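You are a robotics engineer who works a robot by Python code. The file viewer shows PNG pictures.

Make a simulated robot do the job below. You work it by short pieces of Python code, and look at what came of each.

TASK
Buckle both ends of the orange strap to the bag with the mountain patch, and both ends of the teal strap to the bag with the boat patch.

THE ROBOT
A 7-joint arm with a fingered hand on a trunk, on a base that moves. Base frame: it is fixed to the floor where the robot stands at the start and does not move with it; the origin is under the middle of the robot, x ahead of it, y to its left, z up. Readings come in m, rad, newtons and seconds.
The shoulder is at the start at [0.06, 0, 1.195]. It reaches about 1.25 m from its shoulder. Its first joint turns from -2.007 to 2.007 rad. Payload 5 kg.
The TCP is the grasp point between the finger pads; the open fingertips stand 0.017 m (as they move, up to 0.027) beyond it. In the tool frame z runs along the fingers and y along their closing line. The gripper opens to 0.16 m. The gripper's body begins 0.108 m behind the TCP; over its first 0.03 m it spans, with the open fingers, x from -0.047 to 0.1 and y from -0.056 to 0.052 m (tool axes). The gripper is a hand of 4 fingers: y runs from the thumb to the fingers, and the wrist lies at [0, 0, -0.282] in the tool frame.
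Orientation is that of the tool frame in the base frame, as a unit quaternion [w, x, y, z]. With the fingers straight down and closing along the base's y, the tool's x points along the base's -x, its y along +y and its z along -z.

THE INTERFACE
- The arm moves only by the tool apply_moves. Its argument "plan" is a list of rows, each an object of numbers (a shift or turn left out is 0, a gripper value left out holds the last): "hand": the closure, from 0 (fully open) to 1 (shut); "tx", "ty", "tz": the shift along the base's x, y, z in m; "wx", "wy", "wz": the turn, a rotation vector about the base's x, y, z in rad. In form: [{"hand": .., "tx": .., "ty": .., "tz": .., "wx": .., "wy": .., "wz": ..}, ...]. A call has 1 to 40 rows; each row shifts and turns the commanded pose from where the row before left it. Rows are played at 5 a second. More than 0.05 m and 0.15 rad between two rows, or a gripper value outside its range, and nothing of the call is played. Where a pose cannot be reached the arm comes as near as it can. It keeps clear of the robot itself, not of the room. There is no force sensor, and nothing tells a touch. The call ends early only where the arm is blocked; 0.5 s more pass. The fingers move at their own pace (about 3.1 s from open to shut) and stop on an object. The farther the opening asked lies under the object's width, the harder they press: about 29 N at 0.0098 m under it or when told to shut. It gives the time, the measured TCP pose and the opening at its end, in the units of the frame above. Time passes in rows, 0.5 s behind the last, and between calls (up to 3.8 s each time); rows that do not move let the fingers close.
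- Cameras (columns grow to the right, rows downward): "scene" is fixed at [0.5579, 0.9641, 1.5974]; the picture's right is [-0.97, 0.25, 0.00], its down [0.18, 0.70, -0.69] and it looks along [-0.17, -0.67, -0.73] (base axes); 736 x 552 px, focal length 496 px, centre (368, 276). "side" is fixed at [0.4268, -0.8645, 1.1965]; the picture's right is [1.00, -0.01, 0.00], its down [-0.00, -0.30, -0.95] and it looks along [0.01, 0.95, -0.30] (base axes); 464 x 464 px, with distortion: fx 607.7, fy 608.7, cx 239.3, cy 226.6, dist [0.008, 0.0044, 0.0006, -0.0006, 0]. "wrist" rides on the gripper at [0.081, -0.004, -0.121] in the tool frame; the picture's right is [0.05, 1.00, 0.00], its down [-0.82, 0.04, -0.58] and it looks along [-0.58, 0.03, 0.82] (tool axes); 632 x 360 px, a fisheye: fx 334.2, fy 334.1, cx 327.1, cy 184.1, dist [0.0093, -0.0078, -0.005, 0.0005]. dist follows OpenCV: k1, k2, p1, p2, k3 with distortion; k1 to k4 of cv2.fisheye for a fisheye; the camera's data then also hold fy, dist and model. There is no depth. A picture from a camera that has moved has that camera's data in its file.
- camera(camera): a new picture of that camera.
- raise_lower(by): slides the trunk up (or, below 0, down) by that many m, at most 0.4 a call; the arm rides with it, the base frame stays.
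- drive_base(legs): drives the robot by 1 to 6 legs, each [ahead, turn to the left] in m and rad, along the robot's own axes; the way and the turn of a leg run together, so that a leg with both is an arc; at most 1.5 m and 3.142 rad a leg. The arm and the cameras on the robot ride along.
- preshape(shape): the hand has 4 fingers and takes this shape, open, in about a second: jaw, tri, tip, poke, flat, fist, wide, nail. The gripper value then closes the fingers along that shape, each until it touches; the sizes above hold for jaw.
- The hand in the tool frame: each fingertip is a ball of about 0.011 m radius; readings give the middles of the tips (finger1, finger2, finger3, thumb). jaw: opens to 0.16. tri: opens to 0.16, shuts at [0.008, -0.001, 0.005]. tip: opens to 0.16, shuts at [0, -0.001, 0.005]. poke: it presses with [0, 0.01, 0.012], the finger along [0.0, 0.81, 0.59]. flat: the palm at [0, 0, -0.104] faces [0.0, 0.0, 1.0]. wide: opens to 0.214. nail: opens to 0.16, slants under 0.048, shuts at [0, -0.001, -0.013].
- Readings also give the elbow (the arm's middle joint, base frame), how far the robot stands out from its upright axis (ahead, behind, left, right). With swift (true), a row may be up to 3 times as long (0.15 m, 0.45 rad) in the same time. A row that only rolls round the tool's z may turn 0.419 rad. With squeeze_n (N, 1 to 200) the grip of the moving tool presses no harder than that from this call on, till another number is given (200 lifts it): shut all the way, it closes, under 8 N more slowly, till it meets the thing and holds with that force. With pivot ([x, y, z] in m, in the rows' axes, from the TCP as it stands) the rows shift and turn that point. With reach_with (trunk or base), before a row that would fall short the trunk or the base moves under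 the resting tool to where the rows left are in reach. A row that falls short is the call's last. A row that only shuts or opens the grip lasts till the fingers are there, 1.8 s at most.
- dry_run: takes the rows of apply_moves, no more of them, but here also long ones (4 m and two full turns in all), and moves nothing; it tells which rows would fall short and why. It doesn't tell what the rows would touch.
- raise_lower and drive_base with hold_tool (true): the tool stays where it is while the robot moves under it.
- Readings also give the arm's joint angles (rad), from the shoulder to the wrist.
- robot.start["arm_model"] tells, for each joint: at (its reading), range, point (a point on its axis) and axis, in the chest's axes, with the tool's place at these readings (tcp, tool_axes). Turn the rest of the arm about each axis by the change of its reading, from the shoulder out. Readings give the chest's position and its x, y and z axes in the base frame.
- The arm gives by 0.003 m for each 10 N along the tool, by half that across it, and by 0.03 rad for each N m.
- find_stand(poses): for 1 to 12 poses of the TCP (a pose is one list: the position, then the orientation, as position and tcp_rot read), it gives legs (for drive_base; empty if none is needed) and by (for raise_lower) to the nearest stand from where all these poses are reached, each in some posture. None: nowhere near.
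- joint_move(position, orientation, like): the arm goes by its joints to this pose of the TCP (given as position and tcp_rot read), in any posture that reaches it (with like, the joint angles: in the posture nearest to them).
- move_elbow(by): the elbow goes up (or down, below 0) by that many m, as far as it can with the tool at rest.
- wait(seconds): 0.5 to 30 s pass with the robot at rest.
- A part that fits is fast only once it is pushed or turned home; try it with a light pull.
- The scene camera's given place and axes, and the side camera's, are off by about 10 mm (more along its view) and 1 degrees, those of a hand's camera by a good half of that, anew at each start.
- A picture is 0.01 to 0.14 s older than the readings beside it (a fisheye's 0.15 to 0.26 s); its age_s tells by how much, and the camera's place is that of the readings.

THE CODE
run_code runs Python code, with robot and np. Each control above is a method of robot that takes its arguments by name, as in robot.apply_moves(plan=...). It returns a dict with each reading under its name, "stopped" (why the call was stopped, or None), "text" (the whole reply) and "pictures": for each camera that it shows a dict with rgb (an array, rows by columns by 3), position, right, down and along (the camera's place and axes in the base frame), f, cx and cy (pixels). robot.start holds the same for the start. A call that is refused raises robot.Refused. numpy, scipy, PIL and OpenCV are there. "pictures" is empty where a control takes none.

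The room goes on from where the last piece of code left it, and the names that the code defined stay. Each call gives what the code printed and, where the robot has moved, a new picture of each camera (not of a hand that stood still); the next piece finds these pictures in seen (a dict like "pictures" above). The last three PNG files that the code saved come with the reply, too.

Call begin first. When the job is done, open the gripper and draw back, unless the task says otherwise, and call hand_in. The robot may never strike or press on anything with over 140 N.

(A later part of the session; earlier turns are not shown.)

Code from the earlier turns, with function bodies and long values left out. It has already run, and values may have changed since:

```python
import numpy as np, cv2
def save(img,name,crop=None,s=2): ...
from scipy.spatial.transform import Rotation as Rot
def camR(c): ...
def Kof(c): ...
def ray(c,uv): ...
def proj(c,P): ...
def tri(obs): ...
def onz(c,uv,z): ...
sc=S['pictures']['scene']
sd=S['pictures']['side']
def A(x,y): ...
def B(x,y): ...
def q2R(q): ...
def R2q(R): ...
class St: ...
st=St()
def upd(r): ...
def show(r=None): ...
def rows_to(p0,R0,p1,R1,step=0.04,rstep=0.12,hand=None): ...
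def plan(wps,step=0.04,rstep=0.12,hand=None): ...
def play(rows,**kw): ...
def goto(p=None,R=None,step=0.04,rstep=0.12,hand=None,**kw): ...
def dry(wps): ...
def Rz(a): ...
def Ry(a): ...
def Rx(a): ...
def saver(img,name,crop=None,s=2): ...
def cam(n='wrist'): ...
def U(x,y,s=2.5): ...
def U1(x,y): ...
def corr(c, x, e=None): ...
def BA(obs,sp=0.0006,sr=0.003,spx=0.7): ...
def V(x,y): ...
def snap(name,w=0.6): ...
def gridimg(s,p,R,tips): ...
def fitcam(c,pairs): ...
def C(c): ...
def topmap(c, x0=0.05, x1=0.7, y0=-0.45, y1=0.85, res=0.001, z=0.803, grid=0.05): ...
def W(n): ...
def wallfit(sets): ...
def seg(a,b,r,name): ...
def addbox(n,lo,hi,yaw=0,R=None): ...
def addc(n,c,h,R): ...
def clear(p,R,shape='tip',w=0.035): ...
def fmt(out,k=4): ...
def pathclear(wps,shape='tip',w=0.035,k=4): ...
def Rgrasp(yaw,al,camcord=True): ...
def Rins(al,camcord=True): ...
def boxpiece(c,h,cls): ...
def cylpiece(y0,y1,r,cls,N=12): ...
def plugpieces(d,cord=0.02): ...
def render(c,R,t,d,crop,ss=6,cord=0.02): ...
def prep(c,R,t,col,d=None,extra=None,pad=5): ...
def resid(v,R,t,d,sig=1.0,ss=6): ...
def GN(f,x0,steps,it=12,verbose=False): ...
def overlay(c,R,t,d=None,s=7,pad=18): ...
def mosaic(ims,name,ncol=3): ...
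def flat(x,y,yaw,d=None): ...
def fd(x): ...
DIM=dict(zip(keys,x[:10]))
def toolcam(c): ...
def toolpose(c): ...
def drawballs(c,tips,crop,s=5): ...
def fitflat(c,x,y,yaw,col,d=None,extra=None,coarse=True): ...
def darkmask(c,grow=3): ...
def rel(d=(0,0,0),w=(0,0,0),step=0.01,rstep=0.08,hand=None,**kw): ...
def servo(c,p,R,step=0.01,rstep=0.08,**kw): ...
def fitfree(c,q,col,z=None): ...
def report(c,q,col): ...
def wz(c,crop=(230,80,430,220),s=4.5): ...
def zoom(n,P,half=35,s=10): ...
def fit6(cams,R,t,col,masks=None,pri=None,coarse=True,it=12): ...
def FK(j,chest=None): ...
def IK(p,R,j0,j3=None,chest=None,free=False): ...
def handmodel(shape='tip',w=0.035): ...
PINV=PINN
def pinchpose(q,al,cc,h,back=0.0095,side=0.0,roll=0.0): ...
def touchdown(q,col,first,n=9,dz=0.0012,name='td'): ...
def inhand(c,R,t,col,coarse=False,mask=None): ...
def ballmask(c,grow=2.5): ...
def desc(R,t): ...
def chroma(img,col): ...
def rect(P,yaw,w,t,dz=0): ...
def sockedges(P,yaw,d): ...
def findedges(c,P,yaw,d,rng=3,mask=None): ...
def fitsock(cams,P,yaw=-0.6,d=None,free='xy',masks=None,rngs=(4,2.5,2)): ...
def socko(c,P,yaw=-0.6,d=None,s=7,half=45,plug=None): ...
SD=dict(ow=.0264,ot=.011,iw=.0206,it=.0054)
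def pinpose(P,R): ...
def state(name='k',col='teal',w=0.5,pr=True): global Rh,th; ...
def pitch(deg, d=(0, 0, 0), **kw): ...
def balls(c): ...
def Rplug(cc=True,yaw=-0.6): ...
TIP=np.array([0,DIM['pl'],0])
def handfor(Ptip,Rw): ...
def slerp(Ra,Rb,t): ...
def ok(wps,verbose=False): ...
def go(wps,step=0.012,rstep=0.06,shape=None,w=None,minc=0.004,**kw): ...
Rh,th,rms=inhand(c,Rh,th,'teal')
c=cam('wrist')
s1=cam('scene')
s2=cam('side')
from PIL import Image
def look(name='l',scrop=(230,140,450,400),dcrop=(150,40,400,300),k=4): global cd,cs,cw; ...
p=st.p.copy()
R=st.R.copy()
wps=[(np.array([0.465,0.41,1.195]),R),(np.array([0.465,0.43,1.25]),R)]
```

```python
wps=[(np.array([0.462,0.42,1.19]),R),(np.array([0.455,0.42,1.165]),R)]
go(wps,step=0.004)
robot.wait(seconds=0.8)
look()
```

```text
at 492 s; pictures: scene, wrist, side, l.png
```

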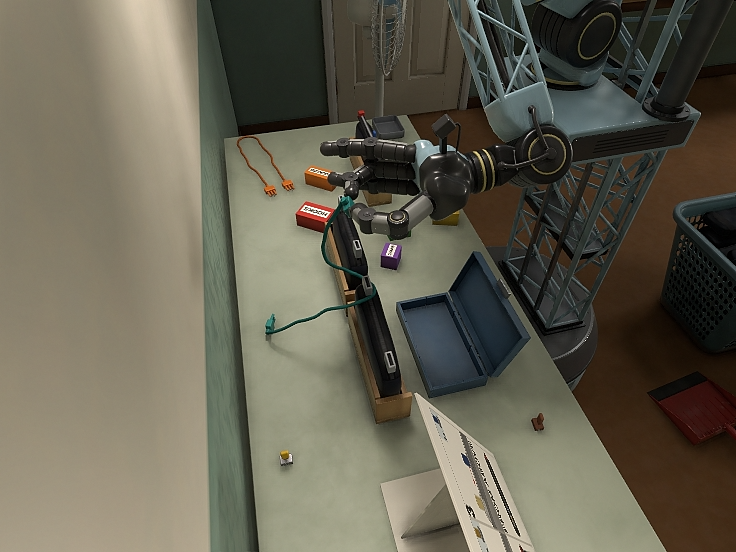

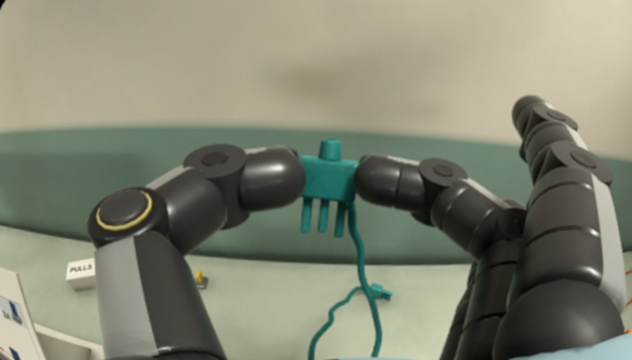

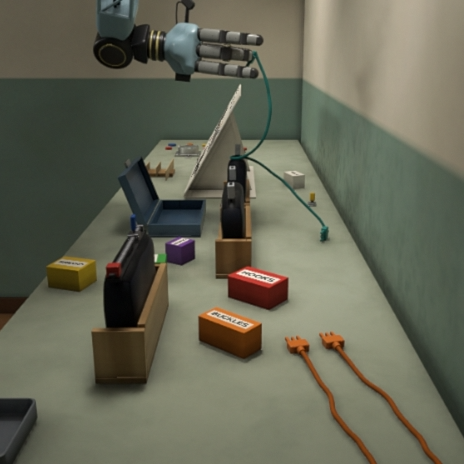

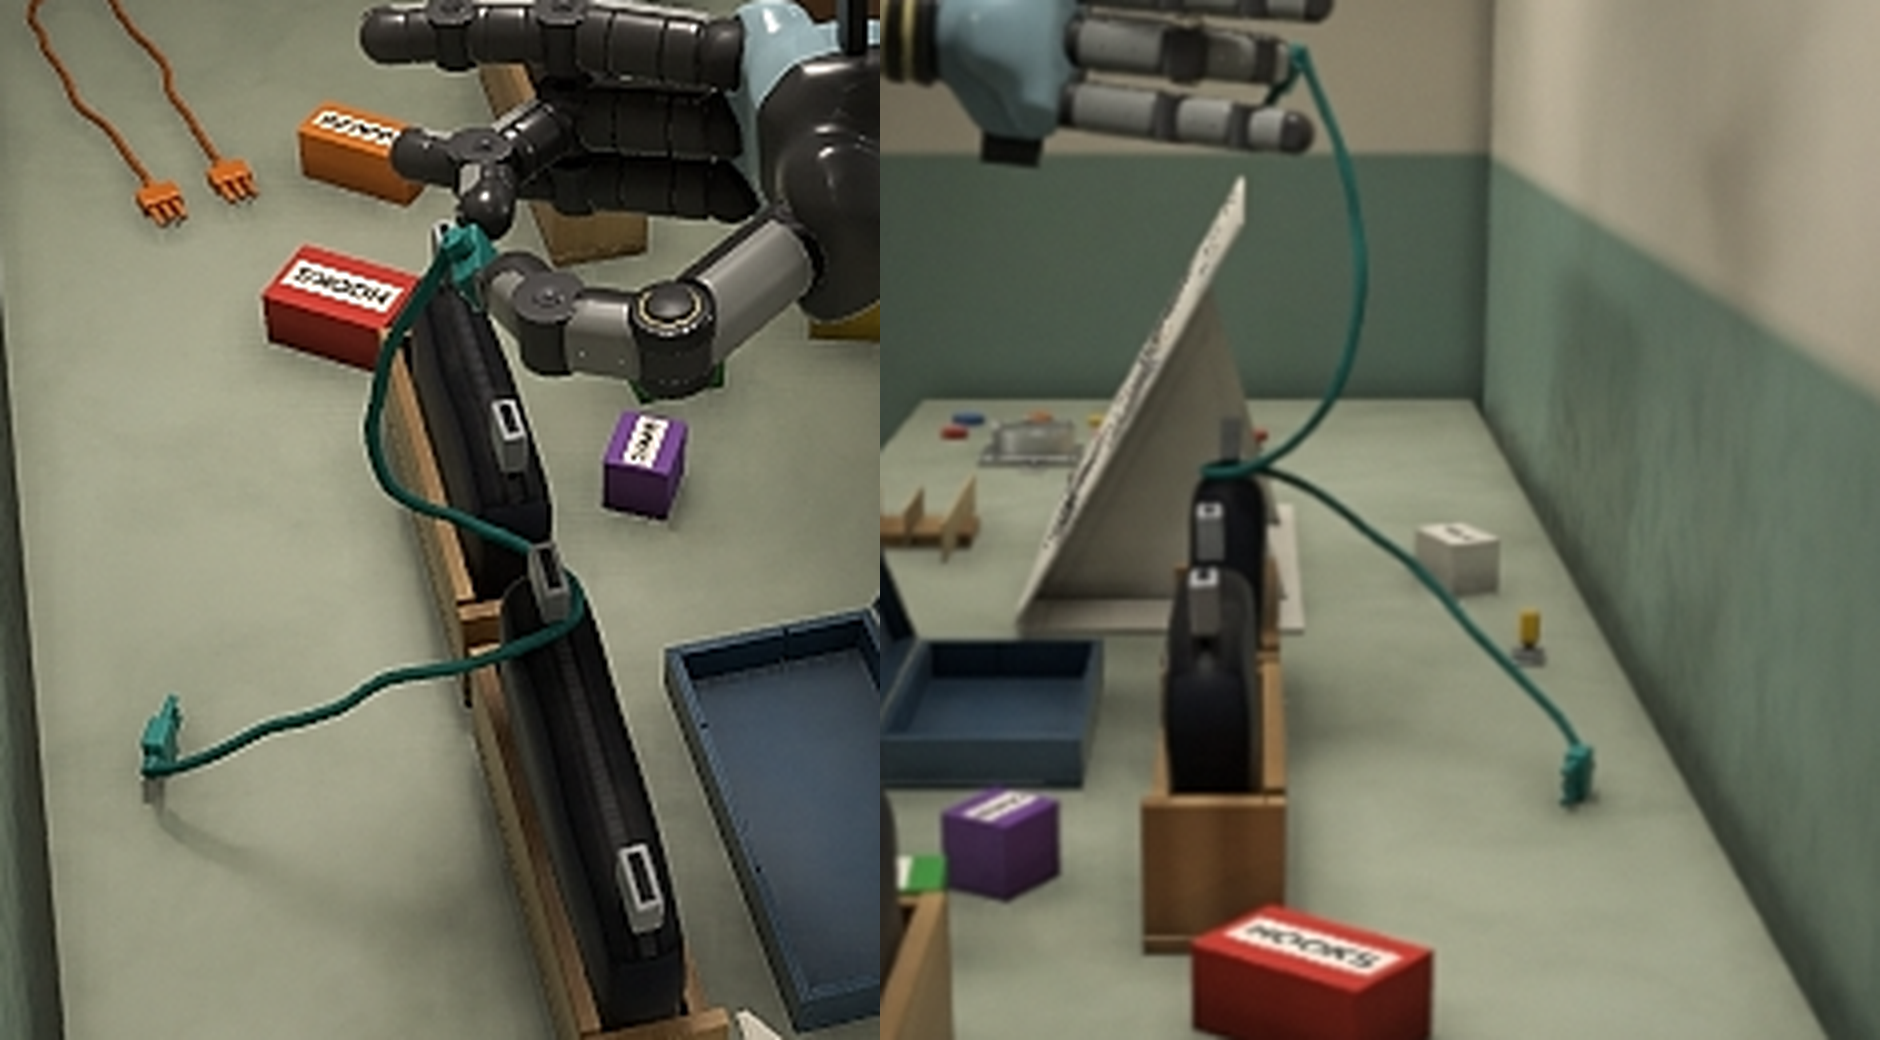

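```python
def cz(c,box,k):
    a=Image.fromarray(c['rgb']).crop(box); return a.resize((a.width*k,a.height*k),Image.LANCZOS)
W=Image.new('RGB',(1920,1280))
W.paste(cz(sc,(320,260,440,420),8),(0,0)); W.paste(cz(cs,(320,260,440,420),8),(960,0)); W.save('a.png')
W=Image.new('RGB',(1920,1280))
W.paste(cz(sd,(200,130,290,250),10),(0,0)); W.paste(cz(cd,(200,130,290,250),10),(960,0)); W.save('b.png')
```

```text
at 492 s; pictures: a.png, b.png
```

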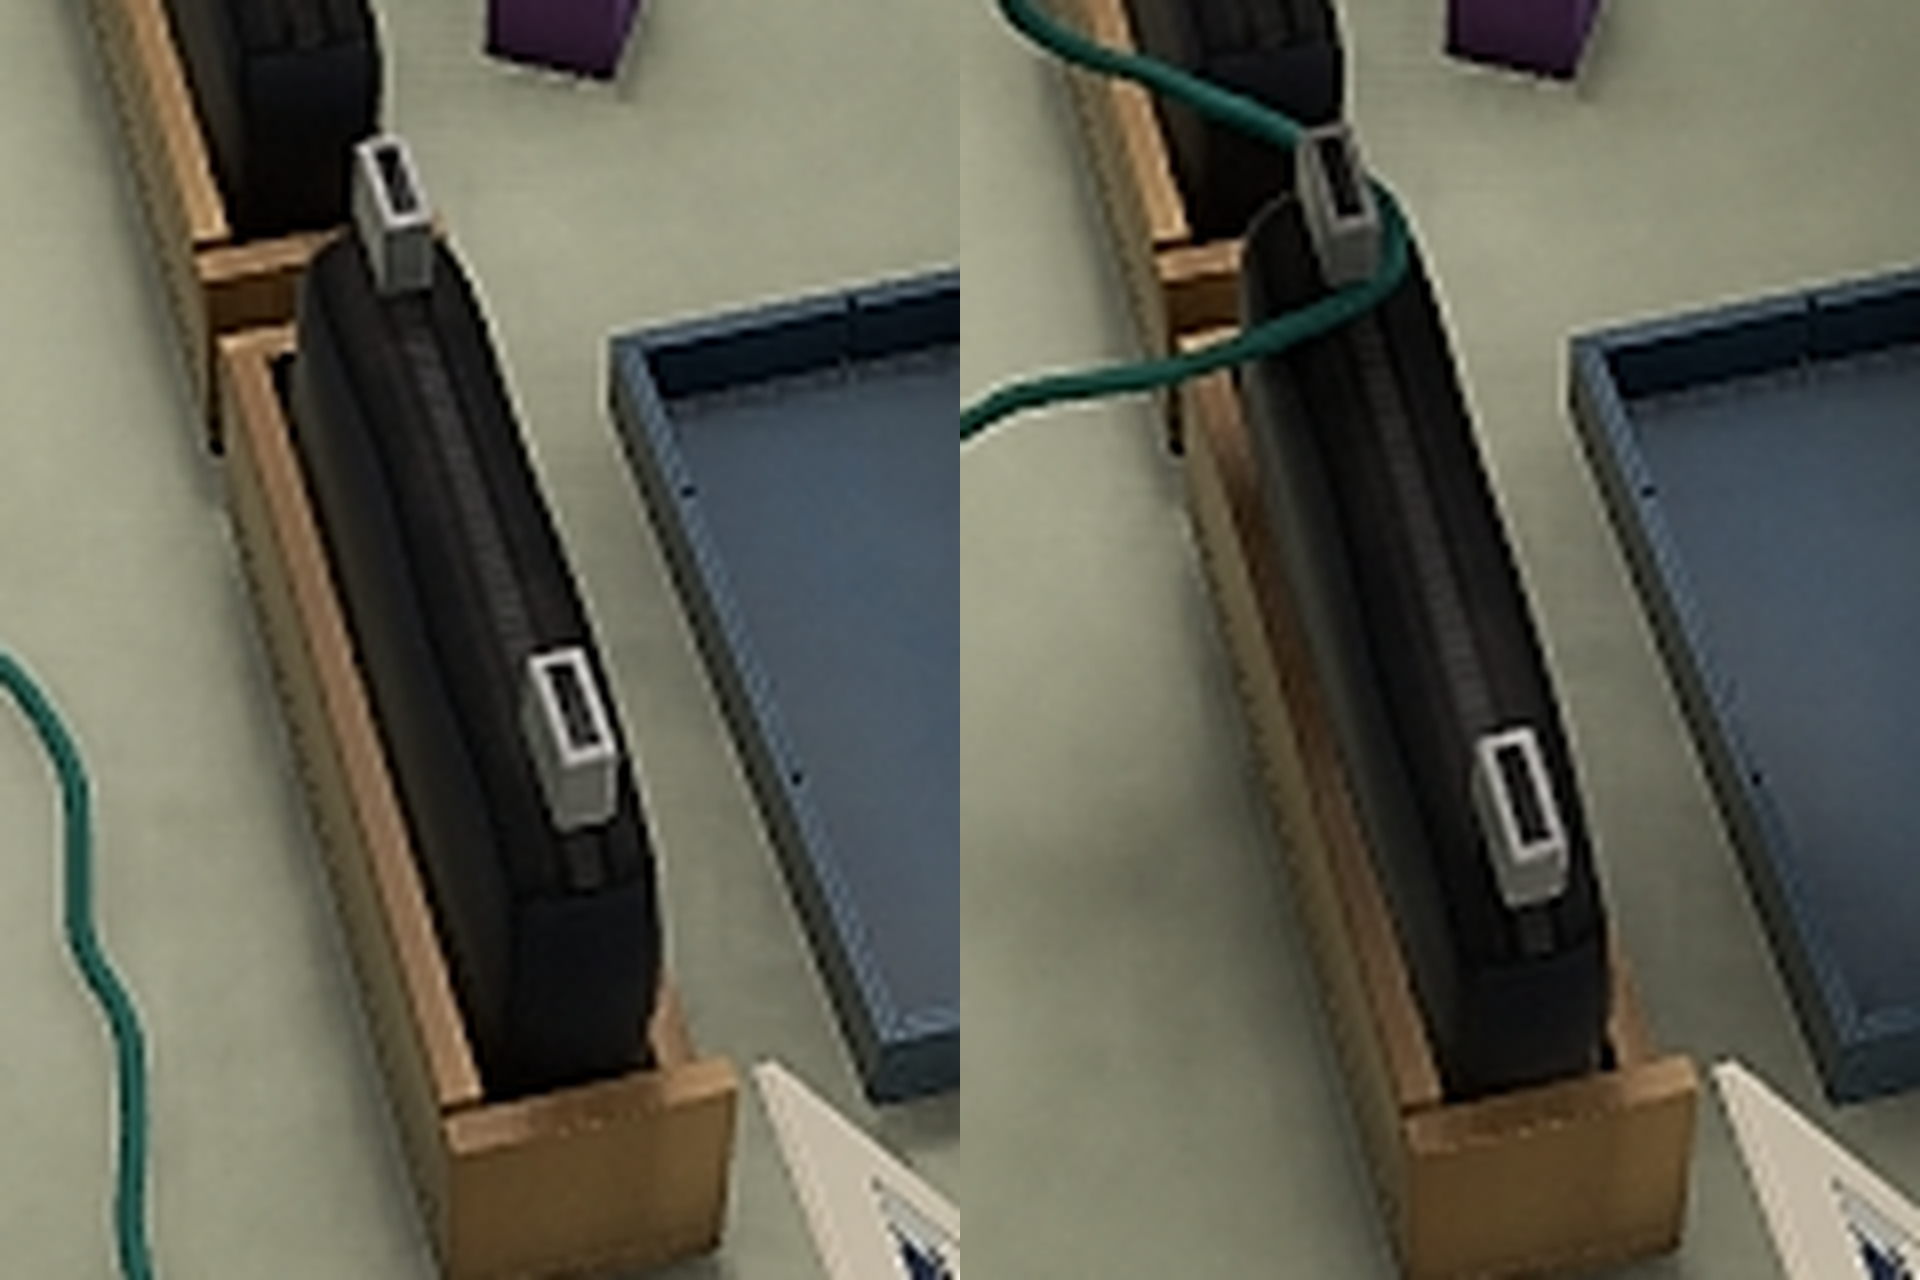

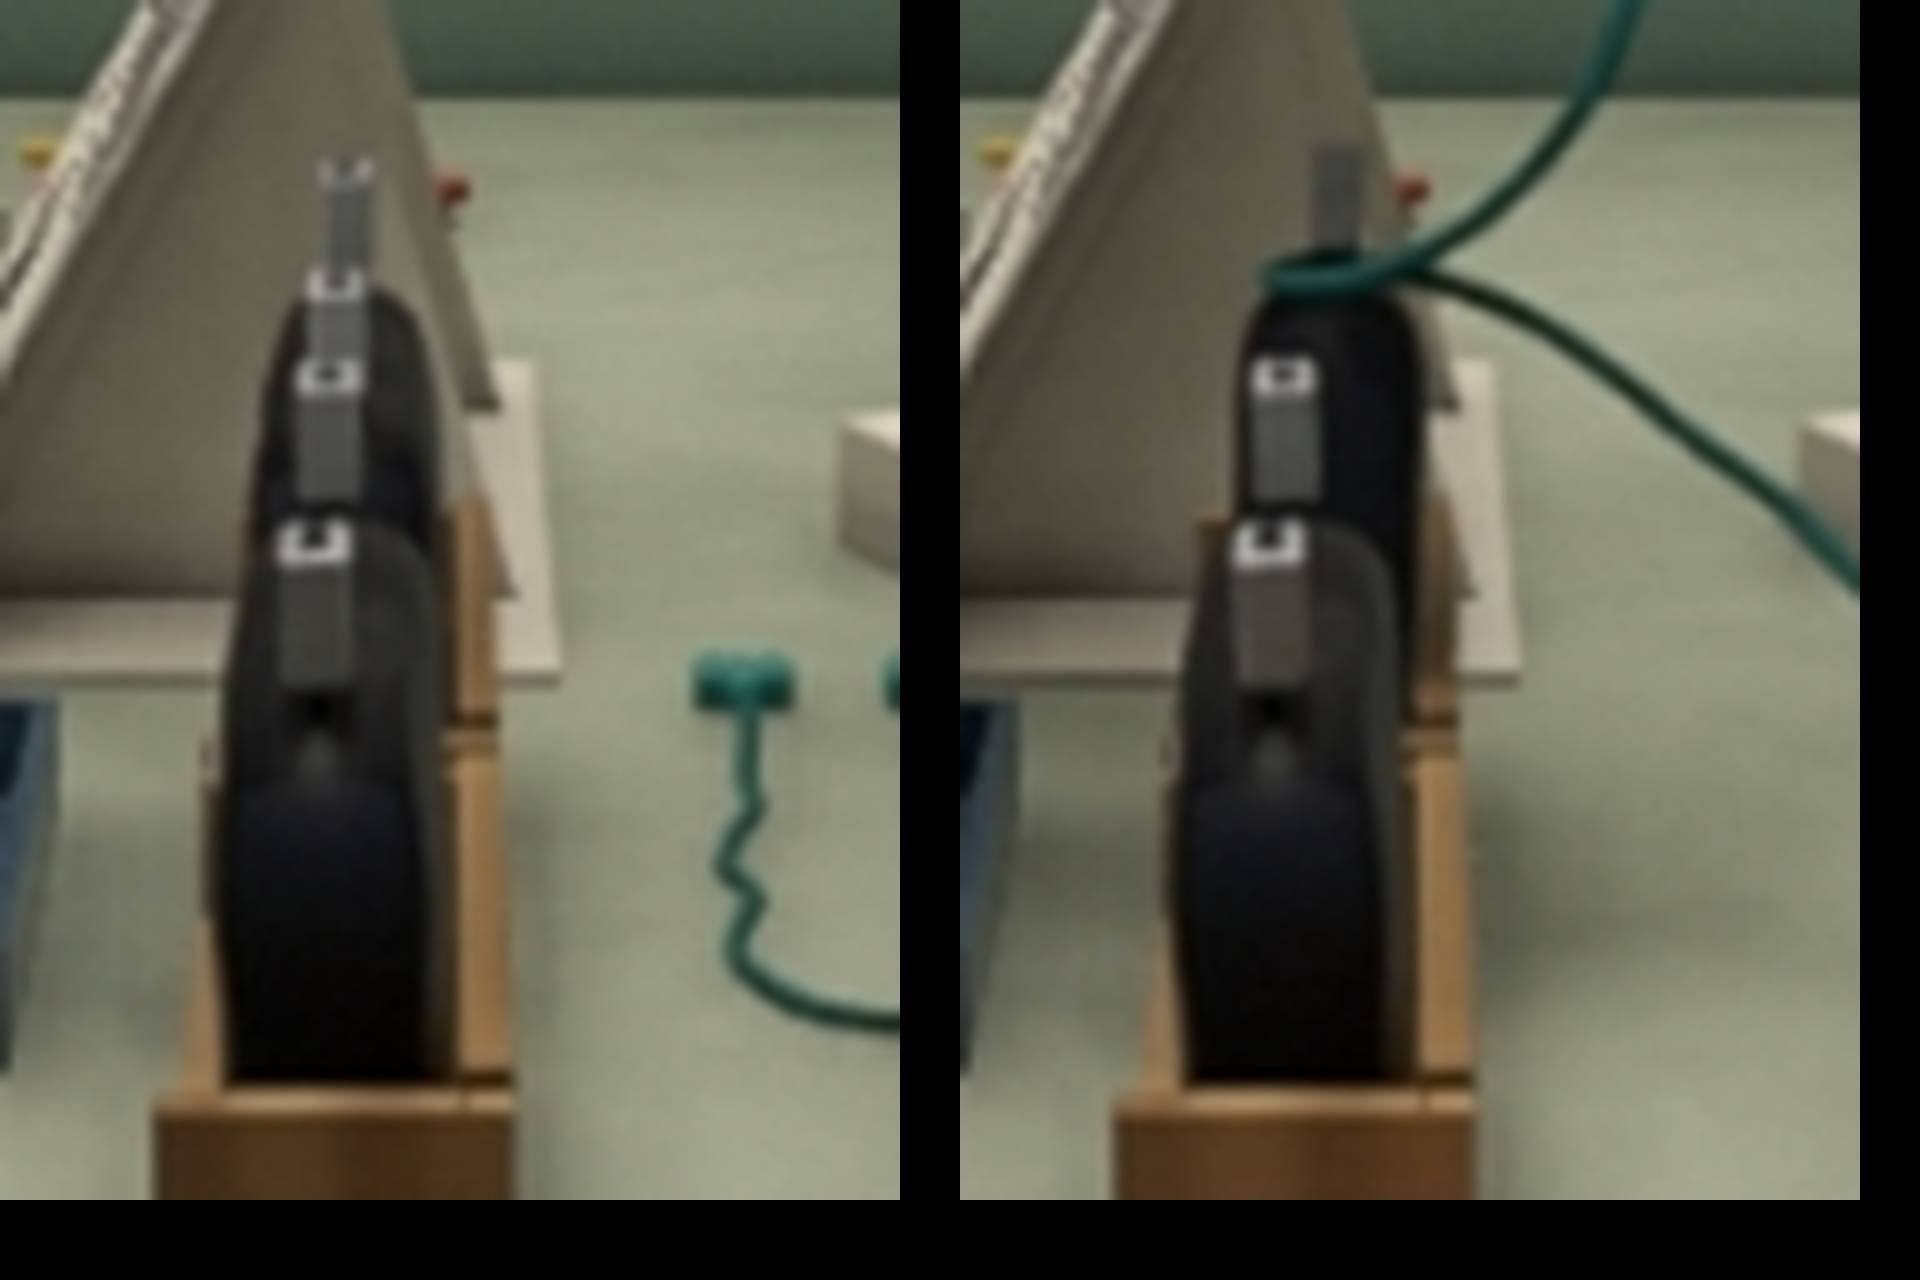

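```python
CORD=0.0
def resid(v,R,t,d,sig=1.0,ss=6):
    lab=render(v['c'],R,t,d,v['crop'],ss,CORD); h,w=v['m'].shape
    cols=[cv2.GaussianBlur((lab==k).astype(np.float32).reshape(h,ss,w,ss).mean((1,3)),(0,0),sig)[v['m']] for k in range(1,11)]
    Am=np.array(cols).T; f=v['f'][v['m']]
    tot=Am.sum(1); X=np.c_[np.ones(len(f)),tot,Am]; reg=np.diag([0,0]+[1.5]*10)
    k=np.linalg.solve(X.T@X+reg+1e-6*np.eye(12),X.T@f); return (X@k-f)/max(abs(k[1]),10)
c=snap('k',0.5)
print(PINV)
m=ballmask(c).copy(); m[200:,349:]=False
res=[]
for a0 in (20,35,50):
    Rr=Rot.from_rotvec([0,np.radians(a0+5),0]).as_matrix()
    for sg in (1,-1):
        Rr=Rot.from_rotvec([0,sg*np.radians(a0+5),0]).as_matrix()
        R_=Rr@Rh; t_=PINV+Rr@(th-PINV)
        if R_[2,1]>0: continue
        R2,t2,rms=inhand(c,R_,t_,'teal',coarse=True,mask=m); print(a0,desc(R2,t2),rms); res.append((rms,R2,t2))
res.sort(key=lambda r:r[0]); _,R2,t2=res[0]
Image.fromarray(overlay(toolcam(c),R2,t2)).save('o.png')
```

```text
[ 0.0015 -0.0004 -0.0118]
20 alpha -26.8  yaw -2.8 roll 5.1  pinch in plug frame[ 0.0008 -0.0115  0.0208] 0.16154873070326825
35 alpha -50.5  yaw -3.9 roll -3.2  pinch in plug frame[-0.0003 -0.0123  0.0077] 0.462426087768474
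50 alpha -51.1  yaw -1.5 roll -3.5  pinch in plug frame[-0.0011 -0.013   0.0057] 0.4976608297870685
at 493 s; pictures: scene, wrist, side, o.png
```

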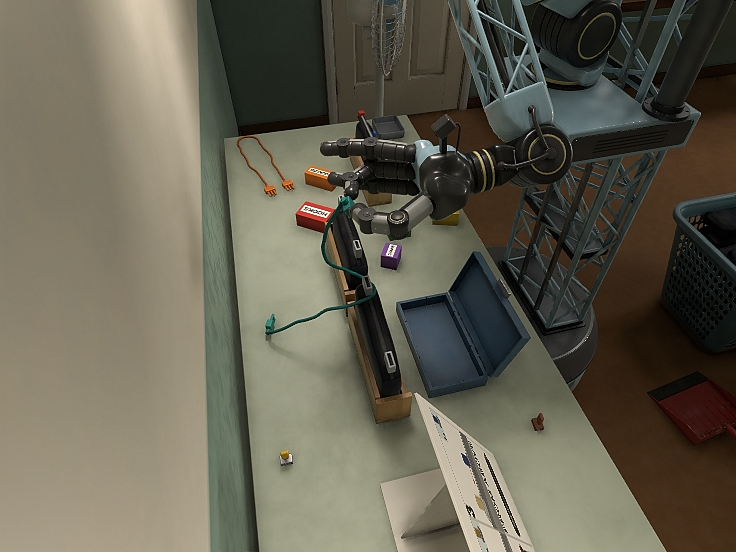

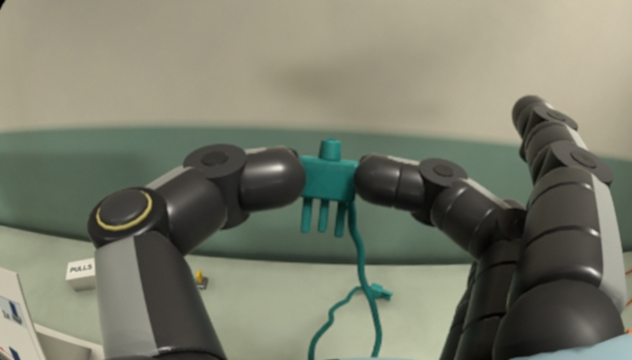

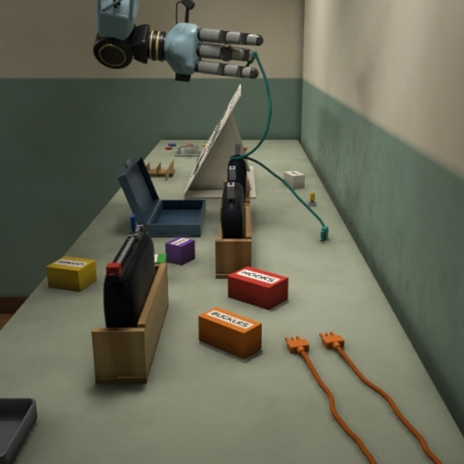

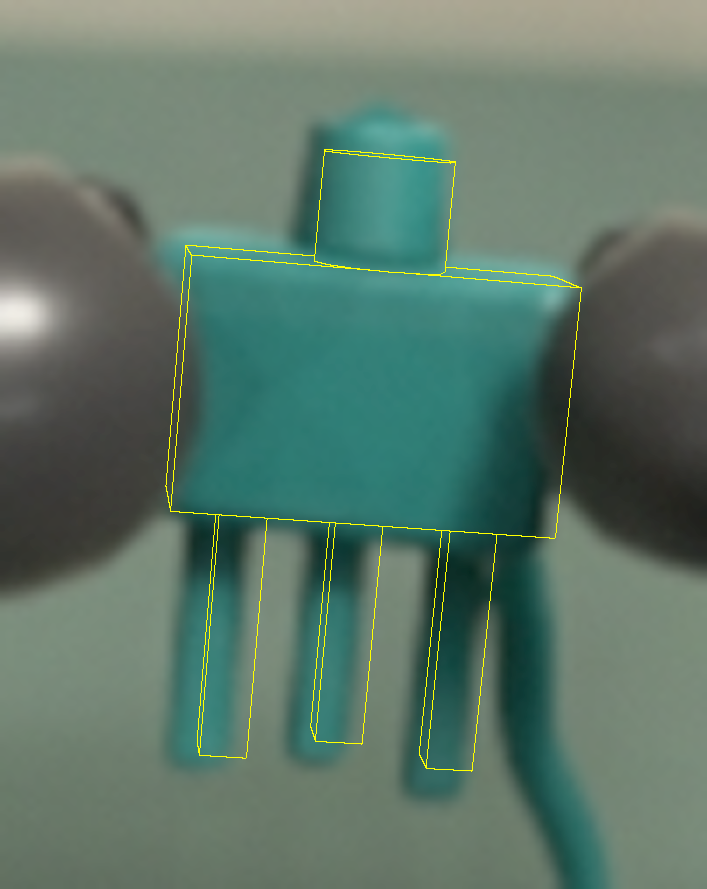

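```python
R=Rins(6)
wps=[(np.array([0.40,0.40,1.195]),R),(np.array([0.34,0.44,1.195]),Rz(10)@R),(np.array([0.33,0.54,1.17]),Rz(20)@R)]
print(ok(wps,verbose=True))
```

```text
every row is in reach
True
at 493 s; pictures: scene, wrist, side
```

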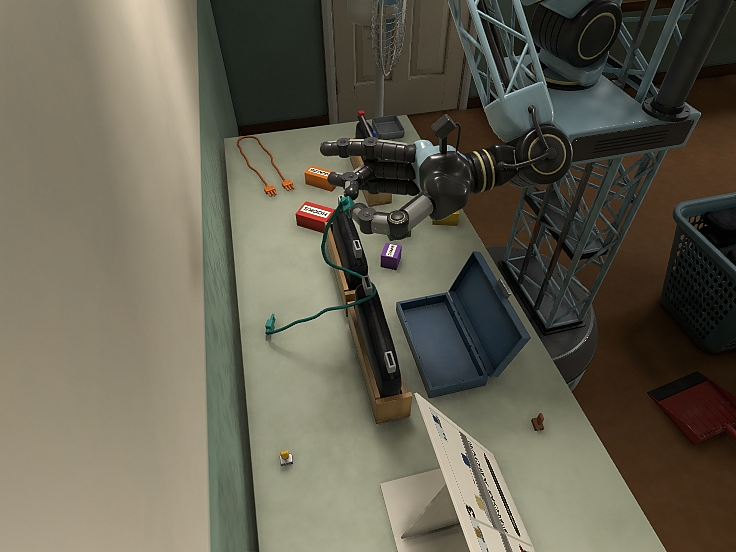

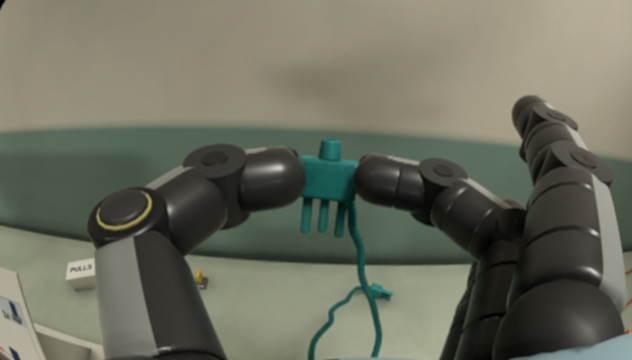

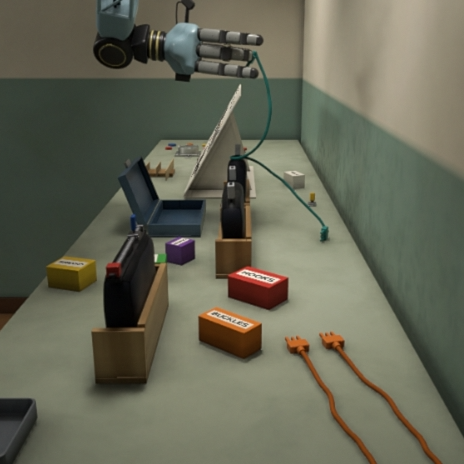

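```python
wps=[(np.array([0.40,0.40,1.19]),Rins(15)),(np.array([0.34,0.43,1.185]),Rz(8)@Rins(25))]
go(wps,step=0.008)
robot.wait(seconds=0.8)
look(scrop=(250,170,470,430))
Image.fromarray(wz(cw,(200,130,460,360),5)).save('w.png')
```

```text
at 497 s; pictures: scene, wrist, side, l.png, w.png
```

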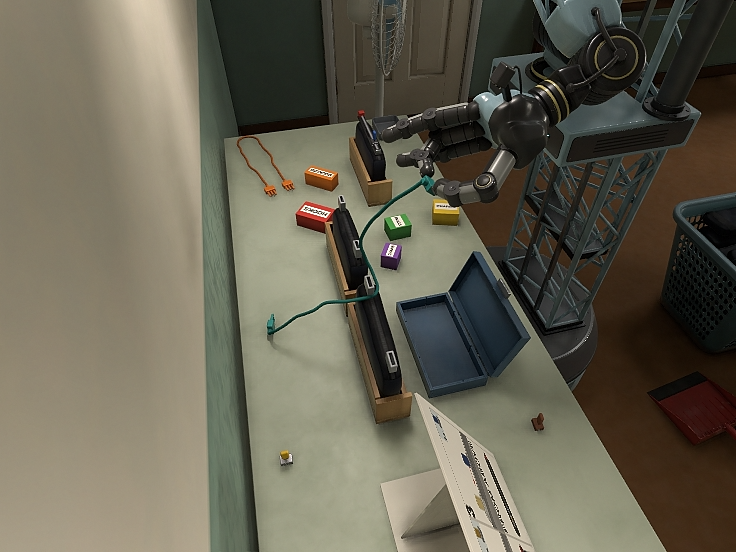

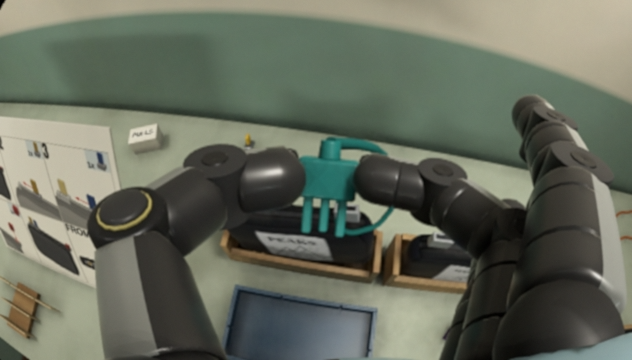

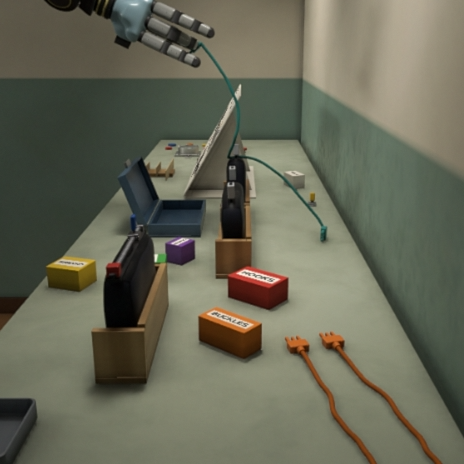

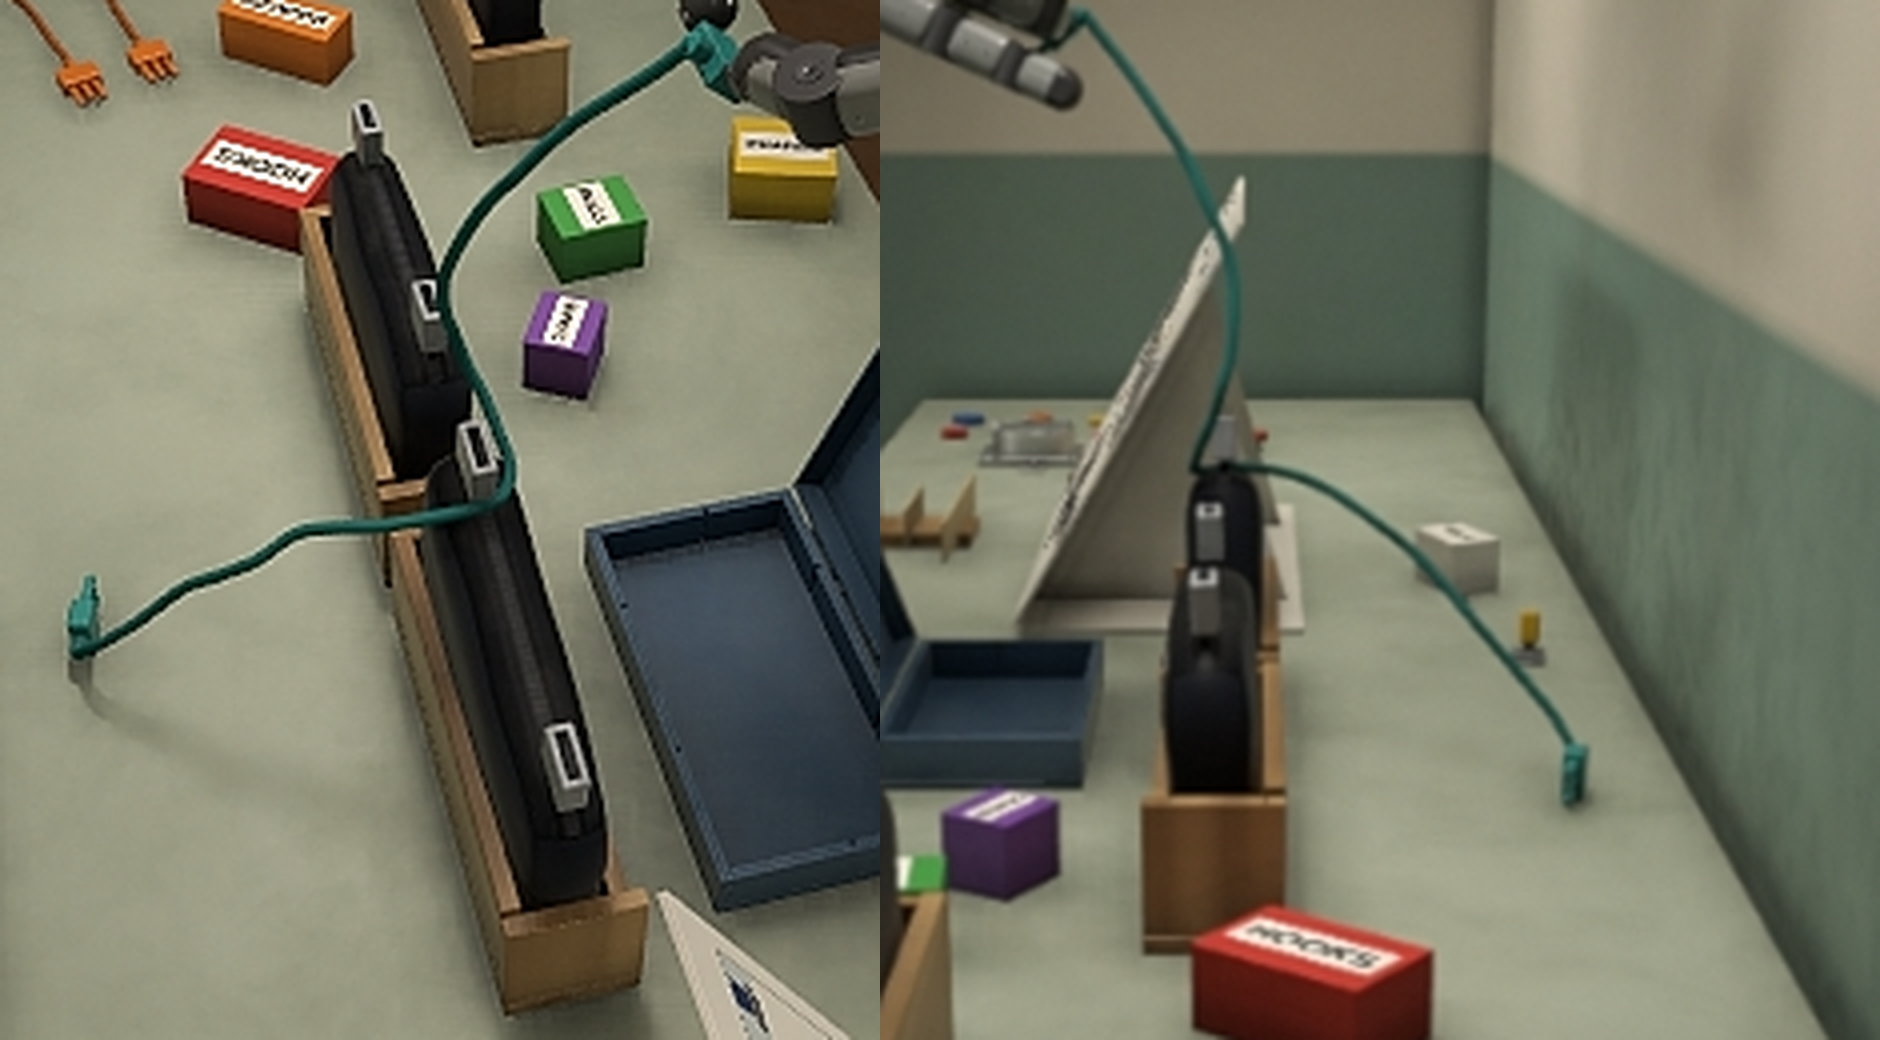

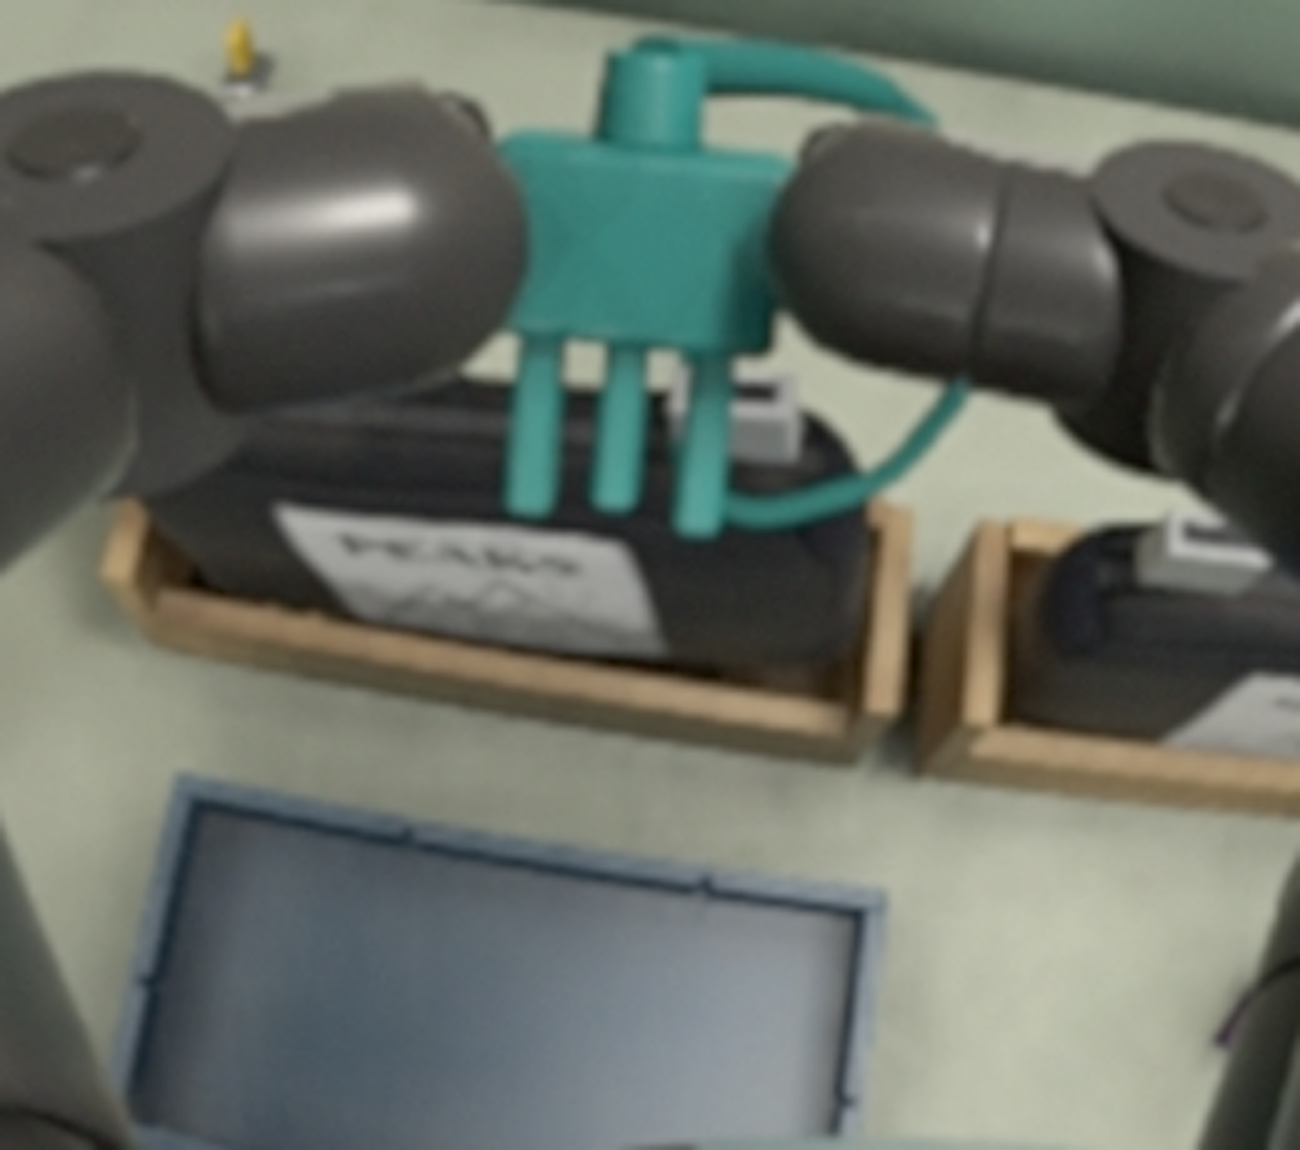

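```python
wps=[(np.array([0.335,0.50,1.175]),Rz(15)@Rins(25)),(np.array([0.335,0.56,1.16]),Rz(22)@Rins(25))]
go(wps,step=0.008)
robot.wait(seconds=0.8)
look(scrop=(250,170,470,430))
Image.fromarray(wz(cw,(260,130,520,360),5)).save('w.png')
```

```text
at 502 s; pictures: scene, wrist, side, l.png, w.png
```

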